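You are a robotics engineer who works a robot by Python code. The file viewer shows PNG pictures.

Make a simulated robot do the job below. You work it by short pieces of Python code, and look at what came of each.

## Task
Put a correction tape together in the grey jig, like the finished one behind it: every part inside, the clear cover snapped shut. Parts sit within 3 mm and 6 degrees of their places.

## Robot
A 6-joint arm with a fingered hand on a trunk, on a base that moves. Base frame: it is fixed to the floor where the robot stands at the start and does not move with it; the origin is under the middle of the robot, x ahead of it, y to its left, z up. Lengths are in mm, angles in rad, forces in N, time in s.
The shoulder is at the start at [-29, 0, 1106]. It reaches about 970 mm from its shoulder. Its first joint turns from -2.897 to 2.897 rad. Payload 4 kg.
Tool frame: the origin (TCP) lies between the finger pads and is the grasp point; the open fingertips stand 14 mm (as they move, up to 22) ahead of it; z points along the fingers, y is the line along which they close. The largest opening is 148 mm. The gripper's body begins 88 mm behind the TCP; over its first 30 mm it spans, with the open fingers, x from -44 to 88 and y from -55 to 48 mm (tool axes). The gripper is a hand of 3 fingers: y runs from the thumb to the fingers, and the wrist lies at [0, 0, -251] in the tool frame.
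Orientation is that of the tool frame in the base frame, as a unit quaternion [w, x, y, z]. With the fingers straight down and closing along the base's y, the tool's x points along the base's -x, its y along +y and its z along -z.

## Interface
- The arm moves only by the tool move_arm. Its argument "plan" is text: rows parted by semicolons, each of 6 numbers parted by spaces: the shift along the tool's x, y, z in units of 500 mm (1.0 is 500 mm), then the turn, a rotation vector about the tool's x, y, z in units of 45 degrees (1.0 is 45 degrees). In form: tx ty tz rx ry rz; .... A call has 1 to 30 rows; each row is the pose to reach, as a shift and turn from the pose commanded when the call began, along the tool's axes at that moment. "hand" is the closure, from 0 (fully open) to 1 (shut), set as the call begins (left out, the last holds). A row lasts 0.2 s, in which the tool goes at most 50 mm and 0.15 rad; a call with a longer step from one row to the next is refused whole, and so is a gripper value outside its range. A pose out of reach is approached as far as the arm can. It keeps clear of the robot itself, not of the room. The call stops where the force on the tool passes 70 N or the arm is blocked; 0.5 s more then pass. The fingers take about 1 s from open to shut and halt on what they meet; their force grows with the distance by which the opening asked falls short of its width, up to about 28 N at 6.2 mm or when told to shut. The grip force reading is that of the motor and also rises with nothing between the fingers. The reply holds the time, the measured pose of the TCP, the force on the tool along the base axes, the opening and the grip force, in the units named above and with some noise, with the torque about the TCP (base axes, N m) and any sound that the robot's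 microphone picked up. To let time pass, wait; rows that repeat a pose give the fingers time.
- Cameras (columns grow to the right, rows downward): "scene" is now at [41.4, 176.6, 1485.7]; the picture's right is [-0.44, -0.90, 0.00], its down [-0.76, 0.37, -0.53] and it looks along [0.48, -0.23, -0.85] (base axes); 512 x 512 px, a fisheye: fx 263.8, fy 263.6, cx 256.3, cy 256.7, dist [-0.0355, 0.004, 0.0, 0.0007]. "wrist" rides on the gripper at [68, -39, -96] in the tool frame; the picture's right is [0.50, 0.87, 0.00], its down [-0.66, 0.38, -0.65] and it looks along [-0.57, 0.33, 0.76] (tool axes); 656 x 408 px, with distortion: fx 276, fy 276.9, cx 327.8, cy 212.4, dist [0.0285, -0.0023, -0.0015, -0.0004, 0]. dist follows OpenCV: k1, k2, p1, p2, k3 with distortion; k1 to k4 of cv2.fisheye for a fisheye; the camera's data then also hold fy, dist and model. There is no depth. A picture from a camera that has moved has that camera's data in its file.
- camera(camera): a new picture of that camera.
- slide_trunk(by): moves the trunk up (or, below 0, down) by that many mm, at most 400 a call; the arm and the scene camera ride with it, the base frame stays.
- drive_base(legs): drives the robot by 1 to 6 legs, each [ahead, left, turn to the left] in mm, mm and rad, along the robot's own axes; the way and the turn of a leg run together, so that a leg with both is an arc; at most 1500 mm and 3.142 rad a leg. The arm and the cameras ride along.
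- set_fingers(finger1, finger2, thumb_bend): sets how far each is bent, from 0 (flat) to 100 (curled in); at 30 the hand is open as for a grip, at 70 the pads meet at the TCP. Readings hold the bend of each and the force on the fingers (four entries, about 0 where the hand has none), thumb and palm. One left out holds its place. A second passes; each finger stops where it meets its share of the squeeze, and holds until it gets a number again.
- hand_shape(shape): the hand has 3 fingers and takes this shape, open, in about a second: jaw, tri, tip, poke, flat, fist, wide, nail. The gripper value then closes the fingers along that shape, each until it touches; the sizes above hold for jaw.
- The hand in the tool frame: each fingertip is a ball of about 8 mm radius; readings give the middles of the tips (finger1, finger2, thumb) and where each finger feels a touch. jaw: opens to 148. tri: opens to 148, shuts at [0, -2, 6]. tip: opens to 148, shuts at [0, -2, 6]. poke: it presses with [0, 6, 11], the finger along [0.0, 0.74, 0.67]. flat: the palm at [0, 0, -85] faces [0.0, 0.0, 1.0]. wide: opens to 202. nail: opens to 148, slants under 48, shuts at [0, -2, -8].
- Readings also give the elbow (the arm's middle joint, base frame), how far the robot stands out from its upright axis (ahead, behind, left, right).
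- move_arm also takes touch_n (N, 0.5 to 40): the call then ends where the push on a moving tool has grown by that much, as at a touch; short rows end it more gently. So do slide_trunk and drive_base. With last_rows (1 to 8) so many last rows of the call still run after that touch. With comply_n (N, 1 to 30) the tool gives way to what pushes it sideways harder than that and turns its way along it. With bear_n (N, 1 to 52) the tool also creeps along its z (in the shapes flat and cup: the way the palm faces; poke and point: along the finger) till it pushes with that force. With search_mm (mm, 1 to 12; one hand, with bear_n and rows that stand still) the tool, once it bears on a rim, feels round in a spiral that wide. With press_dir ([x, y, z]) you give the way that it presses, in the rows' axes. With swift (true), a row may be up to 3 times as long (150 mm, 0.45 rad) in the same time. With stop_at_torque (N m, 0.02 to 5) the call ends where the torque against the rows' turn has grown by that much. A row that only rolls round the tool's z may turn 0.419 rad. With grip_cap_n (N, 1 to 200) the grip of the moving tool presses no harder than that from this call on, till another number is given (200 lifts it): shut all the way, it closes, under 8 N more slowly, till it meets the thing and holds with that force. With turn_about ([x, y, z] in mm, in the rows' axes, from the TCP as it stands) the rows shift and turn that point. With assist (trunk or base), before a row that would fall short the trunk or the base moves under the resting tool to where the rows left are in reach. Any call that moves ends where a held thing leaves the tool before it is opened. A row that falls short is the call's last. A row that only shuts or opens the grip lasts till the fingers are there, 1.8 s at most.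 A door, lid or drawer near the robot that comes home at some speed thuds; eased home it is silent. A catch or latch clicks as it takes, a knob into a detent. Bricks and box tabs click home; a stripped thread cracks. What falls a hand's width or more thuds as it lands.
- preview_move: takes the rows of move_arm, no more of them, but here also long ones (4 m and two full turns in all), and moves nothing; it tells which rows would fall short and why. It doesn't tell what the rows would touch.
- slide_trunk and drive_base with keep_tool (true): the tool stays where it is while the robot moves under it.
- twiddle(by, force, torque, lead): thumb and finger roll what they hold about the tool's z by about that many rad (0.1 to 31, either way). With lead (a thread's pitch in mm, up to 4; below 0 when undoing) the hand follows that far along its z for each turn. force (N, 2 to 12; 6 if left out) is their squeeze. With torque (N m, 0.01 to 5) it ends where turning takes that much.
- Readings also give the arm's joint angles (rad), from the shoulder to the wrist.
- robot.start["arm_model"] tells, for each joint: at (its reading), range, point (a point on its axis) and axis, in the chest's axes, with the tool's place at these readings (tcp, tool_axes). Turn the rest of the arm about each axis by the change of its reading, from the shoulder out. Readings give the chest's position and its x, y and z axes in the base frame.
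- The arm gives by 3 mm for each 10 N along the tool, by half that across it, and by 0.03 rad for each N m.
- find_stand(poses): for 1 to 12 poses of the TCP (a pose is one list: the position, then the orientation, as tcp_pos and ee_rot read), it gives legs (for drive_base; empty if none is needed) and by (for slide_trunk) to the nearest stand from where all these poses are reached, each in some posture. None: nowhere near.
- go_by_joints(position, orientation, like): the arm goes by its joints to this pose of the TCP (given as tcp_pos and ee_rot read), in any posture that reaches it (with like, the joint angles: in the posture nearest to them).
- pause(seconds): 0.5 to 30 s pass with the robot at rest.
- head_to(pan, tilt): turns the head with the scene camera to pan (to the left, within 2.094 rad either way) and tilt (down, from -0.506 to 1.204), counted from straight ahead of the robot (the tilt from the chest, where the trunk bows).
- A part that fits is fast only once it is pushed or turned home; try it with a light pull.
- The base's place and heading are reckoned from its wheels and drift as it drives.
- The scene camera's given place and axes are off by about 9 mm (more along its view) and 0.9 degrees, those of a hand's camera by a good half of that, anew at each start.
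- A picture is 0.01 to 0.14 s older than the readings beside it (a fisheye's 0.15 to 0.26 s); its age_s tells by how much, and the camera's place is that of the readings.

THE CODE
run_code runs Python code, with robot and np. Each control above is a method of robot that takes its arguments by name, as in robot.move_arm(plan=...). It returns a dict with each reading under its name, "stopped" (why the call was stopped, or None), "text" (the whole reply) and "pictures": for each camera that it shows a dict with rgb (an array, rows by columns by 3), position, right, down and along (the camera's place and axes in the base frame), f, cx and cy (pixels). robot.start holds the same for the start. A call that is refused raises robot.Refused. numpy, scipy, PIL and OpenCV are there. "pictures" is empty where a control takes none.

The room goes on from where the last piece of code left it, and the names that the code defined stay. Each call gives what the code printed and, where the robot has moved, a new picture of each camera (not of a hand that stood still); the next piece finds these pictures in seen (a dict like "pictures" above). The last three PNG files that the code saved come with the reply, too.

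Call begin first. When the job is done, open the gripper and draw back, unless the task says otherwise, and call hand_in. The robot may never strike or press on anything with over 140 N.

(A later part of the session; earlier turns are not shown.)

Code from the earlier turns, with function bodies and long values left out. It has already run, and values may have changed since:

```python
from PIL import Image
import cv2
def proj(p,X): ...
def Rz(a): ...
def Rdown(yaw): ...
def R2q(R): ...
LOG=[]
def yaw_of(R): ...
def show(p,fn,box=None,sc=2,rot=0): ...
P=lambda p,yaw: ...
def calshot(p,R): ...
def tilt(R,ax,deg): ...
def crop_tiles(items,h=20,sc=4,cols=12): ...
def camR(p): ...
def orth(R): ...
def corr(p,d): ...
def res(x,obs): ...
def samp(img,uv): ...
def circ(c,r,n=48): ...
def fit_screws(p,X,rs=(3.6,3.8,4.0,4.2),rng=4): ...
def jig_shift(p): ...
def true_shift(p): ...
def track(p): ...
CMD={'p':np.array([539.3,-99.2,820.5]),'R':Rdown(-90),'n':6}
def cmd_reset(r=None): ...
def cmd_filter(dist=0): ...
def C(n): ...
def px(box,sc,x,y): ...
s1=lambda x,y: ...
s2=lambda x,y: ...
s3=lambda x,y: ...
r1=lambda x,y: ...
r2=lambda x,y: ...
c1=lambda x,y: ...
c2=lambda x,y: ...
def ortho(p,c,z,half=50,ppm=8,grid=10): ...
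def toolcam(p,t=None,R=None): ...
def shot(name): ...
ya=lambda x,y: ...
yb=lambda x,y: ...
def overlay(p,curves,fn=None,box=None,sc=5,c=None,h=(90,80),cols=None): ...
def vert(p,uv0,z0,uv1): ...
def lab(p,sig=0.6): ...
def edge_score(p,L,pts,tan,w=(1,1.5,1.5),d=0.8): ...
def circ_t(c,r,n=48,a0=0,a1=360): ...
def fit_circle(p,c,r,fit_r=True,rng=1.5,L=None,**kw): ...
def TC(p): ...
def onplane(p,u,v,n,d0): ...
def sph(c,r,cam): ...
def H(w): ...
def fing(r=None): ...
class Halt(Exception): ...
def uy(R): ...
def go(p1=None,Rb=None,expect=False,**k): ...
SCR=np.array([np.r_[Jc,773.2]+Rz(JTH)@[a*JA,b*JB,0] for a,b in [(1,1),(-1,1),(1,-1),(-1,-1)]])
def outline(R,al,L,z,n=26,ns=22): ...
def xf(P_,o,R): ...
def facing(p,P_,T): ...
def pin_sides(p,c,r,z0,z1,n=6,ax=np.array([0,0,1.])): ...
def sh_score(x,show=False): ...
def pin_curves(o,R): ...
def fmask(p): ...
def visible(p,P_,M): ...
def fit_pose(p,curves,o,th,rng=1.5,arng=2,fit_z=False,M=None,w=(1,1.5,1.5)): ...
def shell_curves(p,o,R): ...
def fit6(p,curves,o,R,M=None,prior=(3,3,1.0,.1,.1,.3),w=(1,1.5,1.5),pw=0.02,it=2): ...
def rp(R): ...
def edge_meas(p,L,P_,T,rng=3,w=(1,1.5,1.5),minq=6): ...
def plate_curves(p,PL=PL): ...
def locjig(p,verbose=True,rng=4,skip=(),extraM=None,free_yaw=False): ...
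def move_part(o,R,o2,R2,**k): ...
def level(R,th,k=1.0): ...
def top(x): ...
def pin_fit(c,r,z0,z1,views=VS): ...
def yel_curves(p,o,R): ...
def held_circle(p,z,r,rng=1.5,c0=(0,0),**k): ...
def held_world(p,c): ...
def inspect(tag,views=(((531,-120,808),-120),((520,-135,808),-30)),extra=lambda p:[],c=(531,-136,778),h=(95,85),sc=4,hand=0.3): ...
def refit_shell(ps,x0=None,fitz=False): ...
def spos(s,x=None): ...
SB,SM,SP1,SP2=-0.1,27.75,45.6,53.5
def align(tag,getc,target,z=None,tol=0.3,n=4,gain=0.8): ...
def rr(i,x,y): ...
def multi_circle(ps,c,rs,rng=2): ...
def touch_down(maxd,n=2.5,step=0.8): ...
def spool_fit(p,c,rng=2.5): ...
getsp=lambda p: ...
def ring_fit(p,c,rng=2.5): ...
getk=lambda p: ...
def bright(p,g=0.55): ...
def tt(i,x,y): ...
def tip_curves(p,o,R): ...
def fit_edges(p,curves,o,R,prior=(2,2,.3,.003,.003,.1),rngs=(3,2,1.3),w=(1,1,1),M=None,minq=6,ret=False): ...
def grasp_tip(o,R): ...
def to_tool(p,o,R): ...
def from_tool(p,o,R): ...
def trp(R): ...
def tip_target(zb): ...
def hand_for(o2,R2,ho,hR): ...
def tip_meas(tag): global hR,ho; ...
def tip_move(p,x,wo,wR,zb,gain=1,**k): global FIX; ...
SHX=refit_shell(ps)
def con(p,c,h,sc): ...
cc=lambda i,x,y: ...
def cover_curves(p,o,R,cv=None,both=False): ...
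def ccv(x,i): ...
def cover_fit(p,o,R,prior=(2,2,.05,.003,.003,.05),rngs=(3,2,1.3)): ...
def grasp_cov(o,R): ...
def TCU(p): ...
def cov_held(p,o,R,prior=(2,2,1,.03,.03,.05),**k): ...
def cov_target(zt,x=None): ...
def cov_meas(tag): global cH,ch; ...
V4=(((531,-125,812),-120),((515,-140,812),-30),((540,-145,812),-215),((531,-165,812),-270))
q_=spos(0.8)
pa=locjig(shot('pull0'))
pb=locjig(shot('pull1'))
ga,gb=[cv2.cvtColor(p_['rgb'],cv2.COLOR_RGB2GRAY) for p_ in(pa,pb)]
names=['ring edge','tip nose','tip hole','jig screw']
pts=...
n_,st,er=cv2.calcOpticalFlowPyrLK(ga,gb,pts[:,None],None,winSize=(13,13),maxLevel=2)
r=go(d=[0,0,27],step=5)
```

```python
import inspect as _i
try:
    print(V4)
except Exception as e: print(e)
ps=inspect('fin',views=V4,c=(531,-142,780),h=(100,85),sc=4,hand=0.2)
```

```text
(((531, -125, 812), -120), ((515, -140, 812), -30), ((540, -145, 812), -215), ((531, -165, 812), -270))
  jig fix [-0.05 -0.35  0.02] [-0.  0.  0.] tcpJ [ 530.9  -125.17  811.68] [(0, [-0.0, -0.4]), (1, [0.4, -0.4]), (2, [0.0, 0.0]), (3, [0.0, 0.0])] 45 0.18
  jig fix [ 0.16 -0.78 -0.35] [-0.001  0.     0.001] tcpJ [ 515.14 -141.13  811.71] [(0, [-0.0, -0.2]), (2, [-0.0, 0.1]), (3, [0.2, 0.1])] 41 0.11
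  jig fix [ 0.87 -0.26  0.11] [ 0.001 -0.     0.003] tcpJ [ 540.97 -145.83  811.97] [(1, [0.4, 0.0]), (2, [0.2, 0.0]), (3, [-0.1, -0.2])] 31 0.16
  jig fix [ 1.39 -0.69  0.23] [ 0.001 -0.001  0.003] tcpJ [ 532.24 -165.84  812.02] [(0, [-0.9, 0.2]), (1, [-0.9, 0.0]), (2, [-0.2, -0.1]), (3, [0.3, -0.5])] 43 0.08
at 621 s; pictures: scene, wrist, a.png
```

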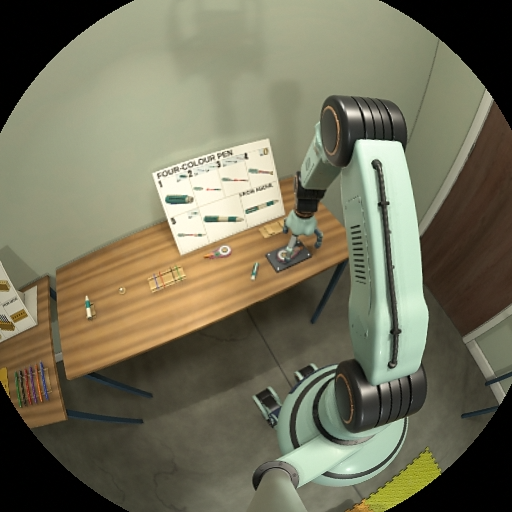

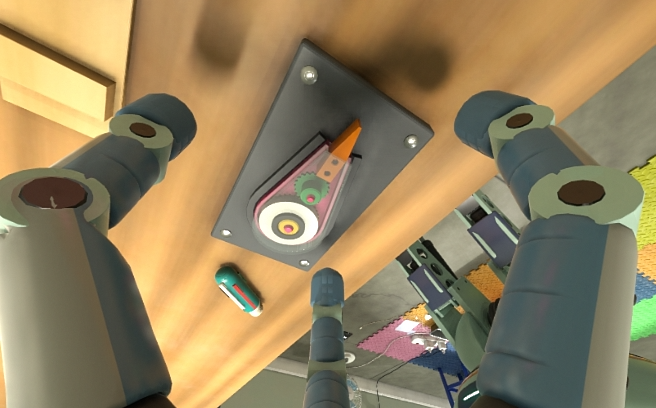

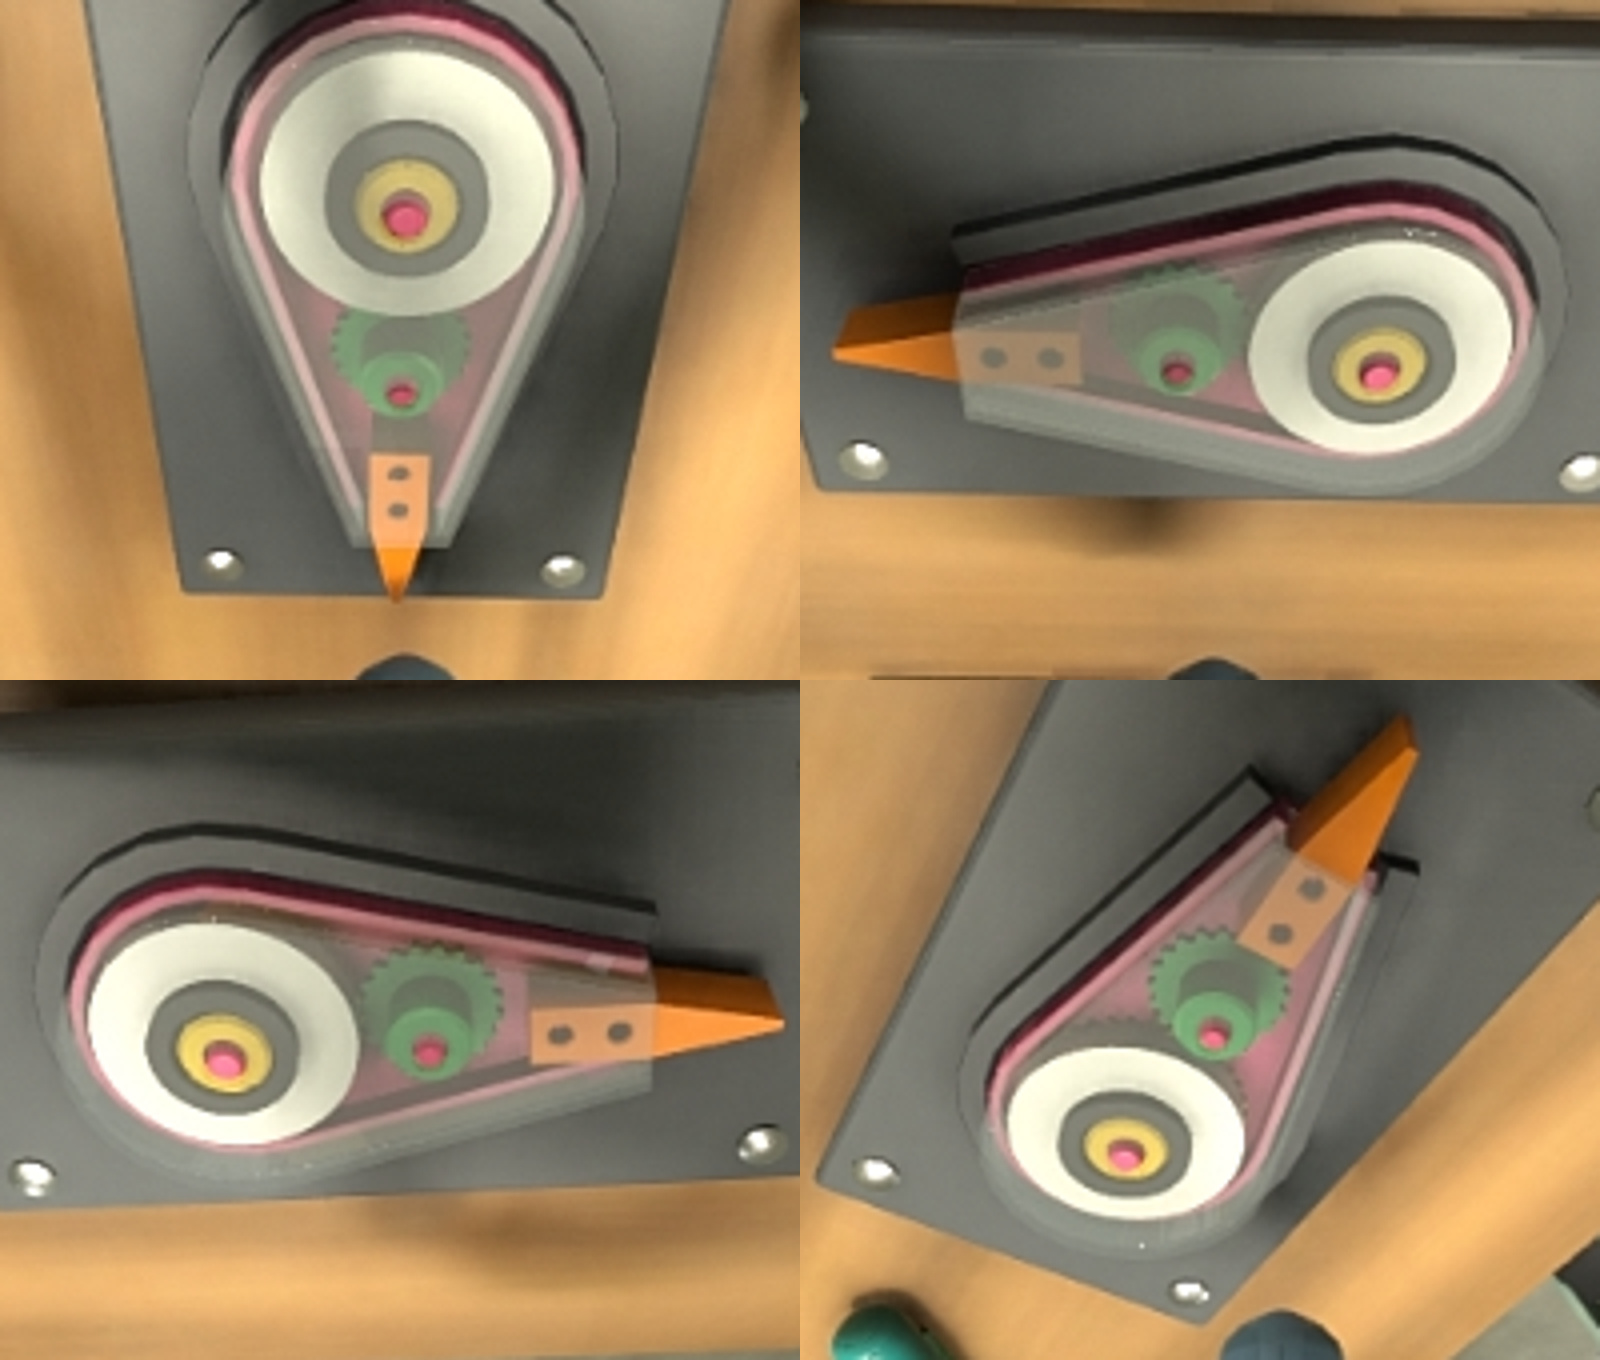

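```python
print('SHX before',SHX)
try:
    print(refit_shell(ps))
except Exception as e: print('E',e)
print('SHX after',SHX)
for p in ps:
    try:
        o=cover_fit(p,*cov_target(787.9),prior=(1,1,1,.02,.02,.03),rngs=(2,1.5,1.2))
        print('cover',[np.round(x,3).tolist() if isinstance(x,np.ndarray) else x for x in o] if isinstance(o,tuple) else o)
    except Exception as e: print('E',e)
for p in ps:
    try:
        o=fit_edges(p,tip_curves,np.r_[spos(SP1),784.3],Rz(SHX[2]),prior=(.5,.5,2,.03,.03,.1))
        print('tip',[np.round(x,3).tolist() if isinstance(x,np.ndarray) else x for x in o] if isinstance(o,tuple) else o)
    except Exception as e: print('E',e)
print(spos(SP1), cov_target(787.9))
print(type(LOG),len(LOG))
for l in LOG:
    s=l if isinstance(l,str) else (l.get('text','') if isinstance(l,dict) else str(l))
    if 'heard' in s:
        print([x for x in s.split('\n') if 'heard' in x or 'time_s' in x][:3])
```

```text
SHX before [ 531.108 -117.472  -91.051  779.554   22.487   14.972]
  shell [ 531.53 -117.87  -91.41  779.55] 0.26 231
[ 531.531 -117.872  -91.41   779.554   22.487   14.972]
SHX after [ 531.108 -117.472  -91.051  779.554   22.487   14.972]
cover [[531.348, -117.467, 788.19], [[-0.015, 1.0, 0.002], [-1.0, -0.015, 0.005], [0.005, -0.002, 1.0]], (76, 0.11)]
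cover [[531.091, -117.744, 788.189], [[-0.022, 1.0, -0.021], [-1.0, -0.022, 0.004], [0.003, 0.021, 1.0]], (57, 0.11)]
cover [[531.613, -117.656, 787.686], [[-0.022, 1.0, -0.003], [-1.0, -0.022, -0.001], [-0.001, 0.003, 1.0]], (44, 0.21)]
cover [[531.36, -117.857, 786.477], [[-0.024, 1.0, 0.006], [-1.0, -0.024, -0.003], [-0.003, -0.006, 1.0]], (54, 0.23)]
tip [[530.261, -162.943, 784.747], [[-0.021, 1.0, 0.001], [-1.0, -0.021, 0.001], [0.001, -0.001, 1.0]], (71, 0.19)]
tip [[530.199, -163.137, 784.629], [[-0.034, 0.999, 0.0], [-0.999, -0.034, 0.01], [0.01, -0.0, 1.0]], (88, 0.11)]
tip [[530.333, -163.291, 784.167], [[-0.026, 1.0, -0.003], [-1.0, -0.026, 0.003], [0.003, 0.003, 1.0]], (86, 0.11)]
tip [[530.362, -163.134, 783.938], [[-0.026, 1.0, 0.005], [-1.0, -0.026, 0.003], [0.003, -0.005, 1.0]], (84, 0.11)]
[ 530.271 -163.064] (array([ 531.11 , -117.372,  787.9  ]), array([[-0.018,  1.   ,  0.   ],
       [-1.   , -0.018, -0.   ],
       [-0.   ,  0.   ,  1.   ]]))
<class 'list'> 353
['time_s: 552.2', 'heard: snap']
at 621 s; pictures: none, as the robot has not moved
```

```python
go([520,-150,880],-270)
go([500,-150,900],-165)
go([480,-150,910],-60,hand=0.0)
go([450,-150,920],-60)
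r=robot.pause(seconds=2)
print(r['text'][:400])
from PIL import Image
a=robot.camera(camera='scene')['pictures']['scene']
b=robot.start['pictures']['scene']
def crop(p):
    return Image.fromarray(p['rgb']).resize((1024,1024),Image.BICUBIC)
im=Image.new('RGB',(2048,1024)); im.paste(crop(b),(0,0)); im.paste(crop(a),(1024,0)); im.save('a.png')
```

```text
t 622.2 p [ 519.  -149.4  879.9] yaw 90.3 zax [ 0.006  0.003 -1.   ] F [-0.5, -0.2, 0.6] T [0.02, -0.01, 0.01] w 117.1 gf 0.2 stop None {}
t 625.6 p [ 499.1 -150.3  899.3] yaw -165.1 zax [ 0.004 -0.001 -1.   ] F [0.7, -0.2, 0.4] T [0.03, 0.01, -0.01] w 117.1 gf 0.1 stop None {}
t 629.2 p [ 480.2 -151.   910.5] yaw -59.7 zax [ 0.     0.004 -1.   ] F [0.6, -0.7, -0.2] T [0.0, 0.02, 0.03] w 146.9 gf 0.0 stop None {}
t 629.9 p [ 450.4 -149.8  920.6] yaw -59.8 zax [ 0.     0.004 -1.   ] F [0.1, -0.5, 0.6] T [-0.01, 0.02, 0.01] w 146.9 gf 0.0 stop None {}
time_s: 631.9
tcp_pos: [450.0, -149.6, 920.7]
ee_rot: [-0.001, 0.499, 0.867, 0.002]
ft_force: [-0.3, 0.4, -0.3]
mean force: [0.31, -0.07, -0.05]
torque: [-0.02, -0.01, 0.0]
gripper_width: 146.9
gripper_force: 0.0
shape: nail
bend: [30.0, 30.0, 31.0]
finger forces: [0.0, 0.0, 0.1, 0.0, 0.1, 0.0]
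fingertips: [[70.4, 41.4, 6.9], [-71.2, 41.2, 5.8], [0.0, -82.9, 6.0]]
joint angles: [0.466, 0.305, 0.0,
at 632 s; pictures: scene, wrist
```

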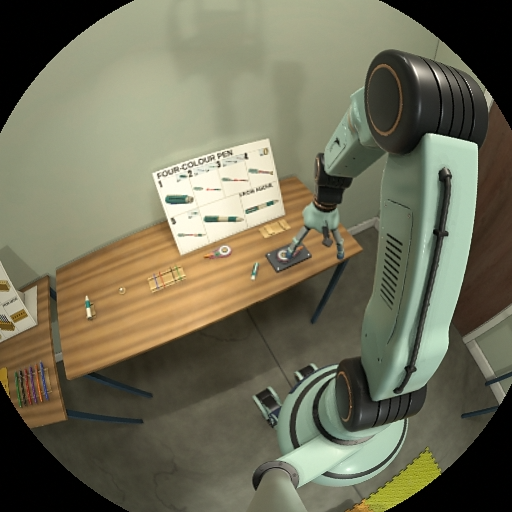

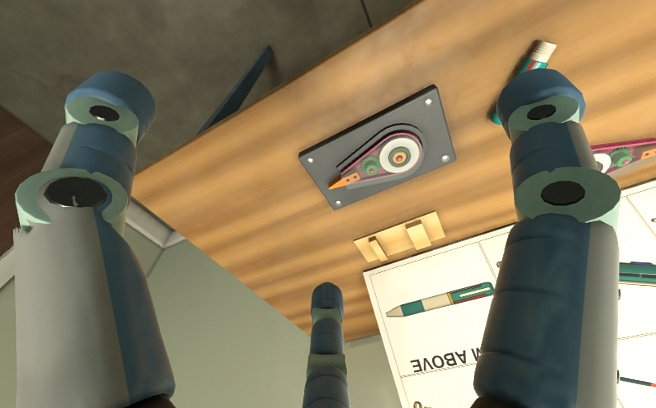

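View a.png

```text
The path a.png is not an absolute path, it should start with `/`. Maybe you meant /a.png?
```

```python
a=robot.camera(camera='scene')['pictures']['scene']
b=robot.start['pictures']['scene']
import cv2
def ortho(p,z=761,x0=400,x1=800,y0=-320,y1=620,sc=1.5):
    ys=np.linspace(y1,y0,int((y1-y0)*sc)); xs=np.linspace(x1,x0,int((x1-x0)*sc))
    Y,X=np.meshgrid(ys,xs)
    P=np.stack([X,Y,np.full_like(X,z)],-1)-np.array(p['position'])
    u=P@np.array(p['right']); v=P@np.array(p['down']); w=P@np.array(p['along'])
    r=np.hypot(u,v); th=np.arctan2(r,w); k=[-0.0355,0.004,0,0.0007]
    td=th*(1+k[0]*th**2+k[1]*th**4+k[2]*th**6+k[3]*th**8)
    mx=(263.8*td*u/r+256.3).astype(np.float32); my=(263.6*td*v/r+256.7).astype(np.float32)
    return cv2.remap(np.ascontiguousarray(p['rgb']),mx,my,cv2.INTER_CUBIC)
Image.fromarray(np.vstack([ortho(b),ortho(a)])).save('cmp.png')
```

```text
at 632 s; pictures: cmp.png
```

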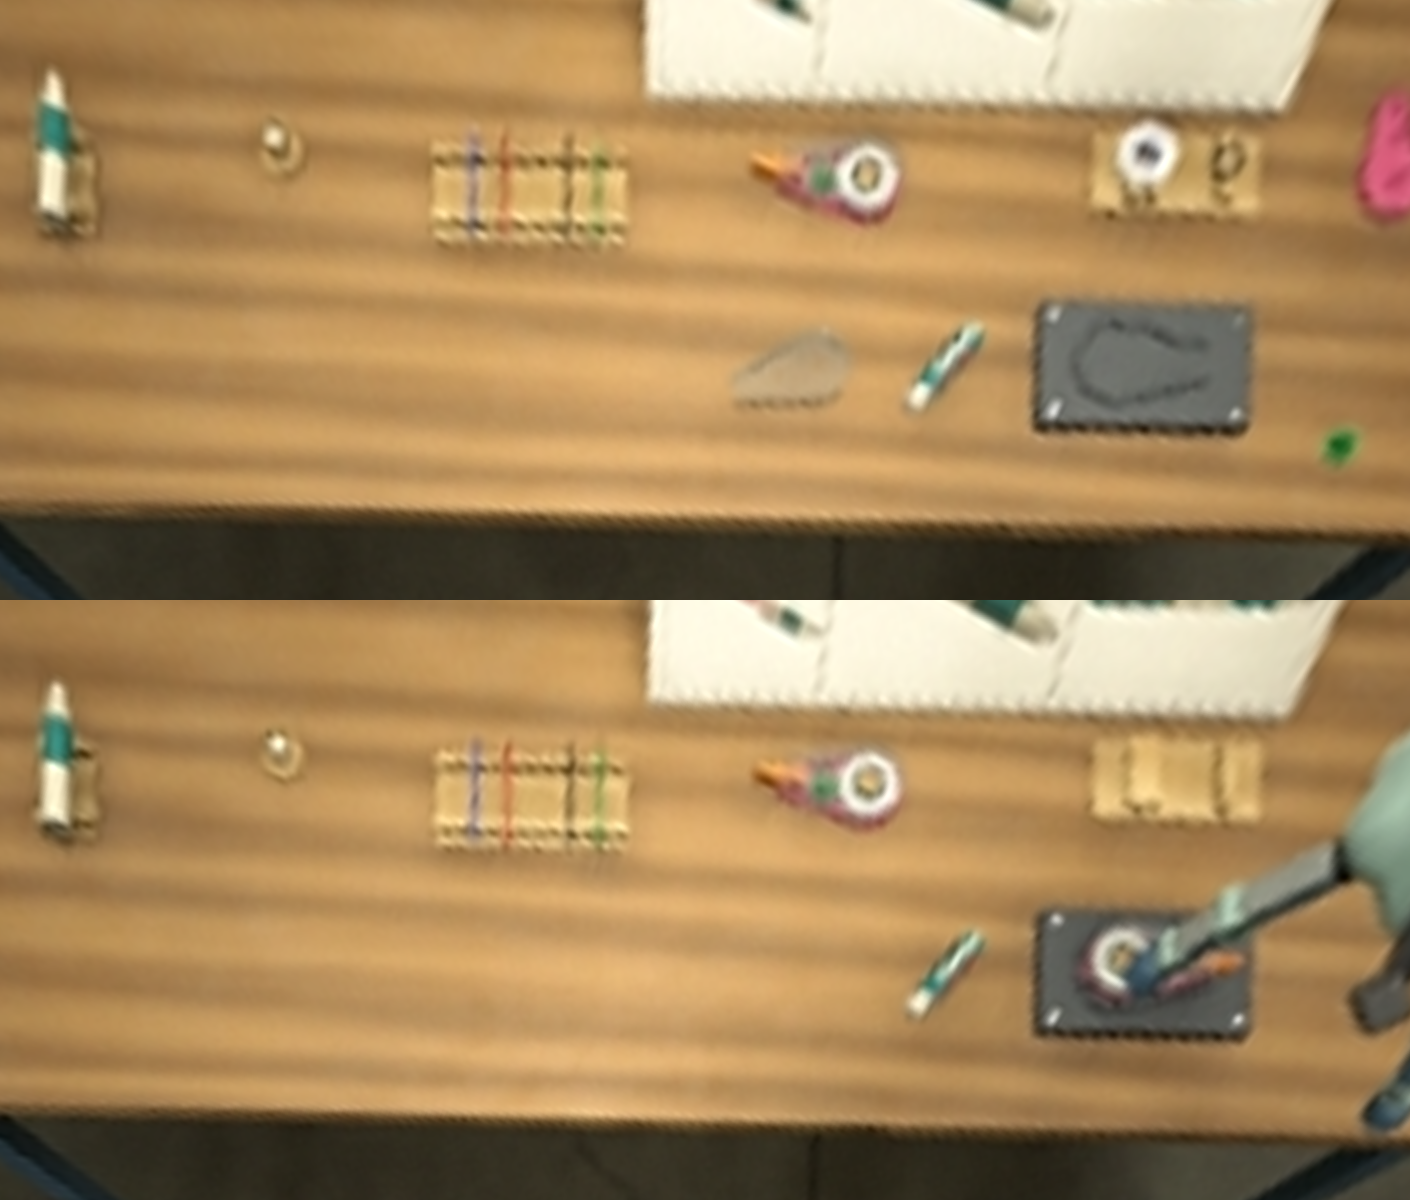

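Request:
hand_in()

```text
Handed in.
```

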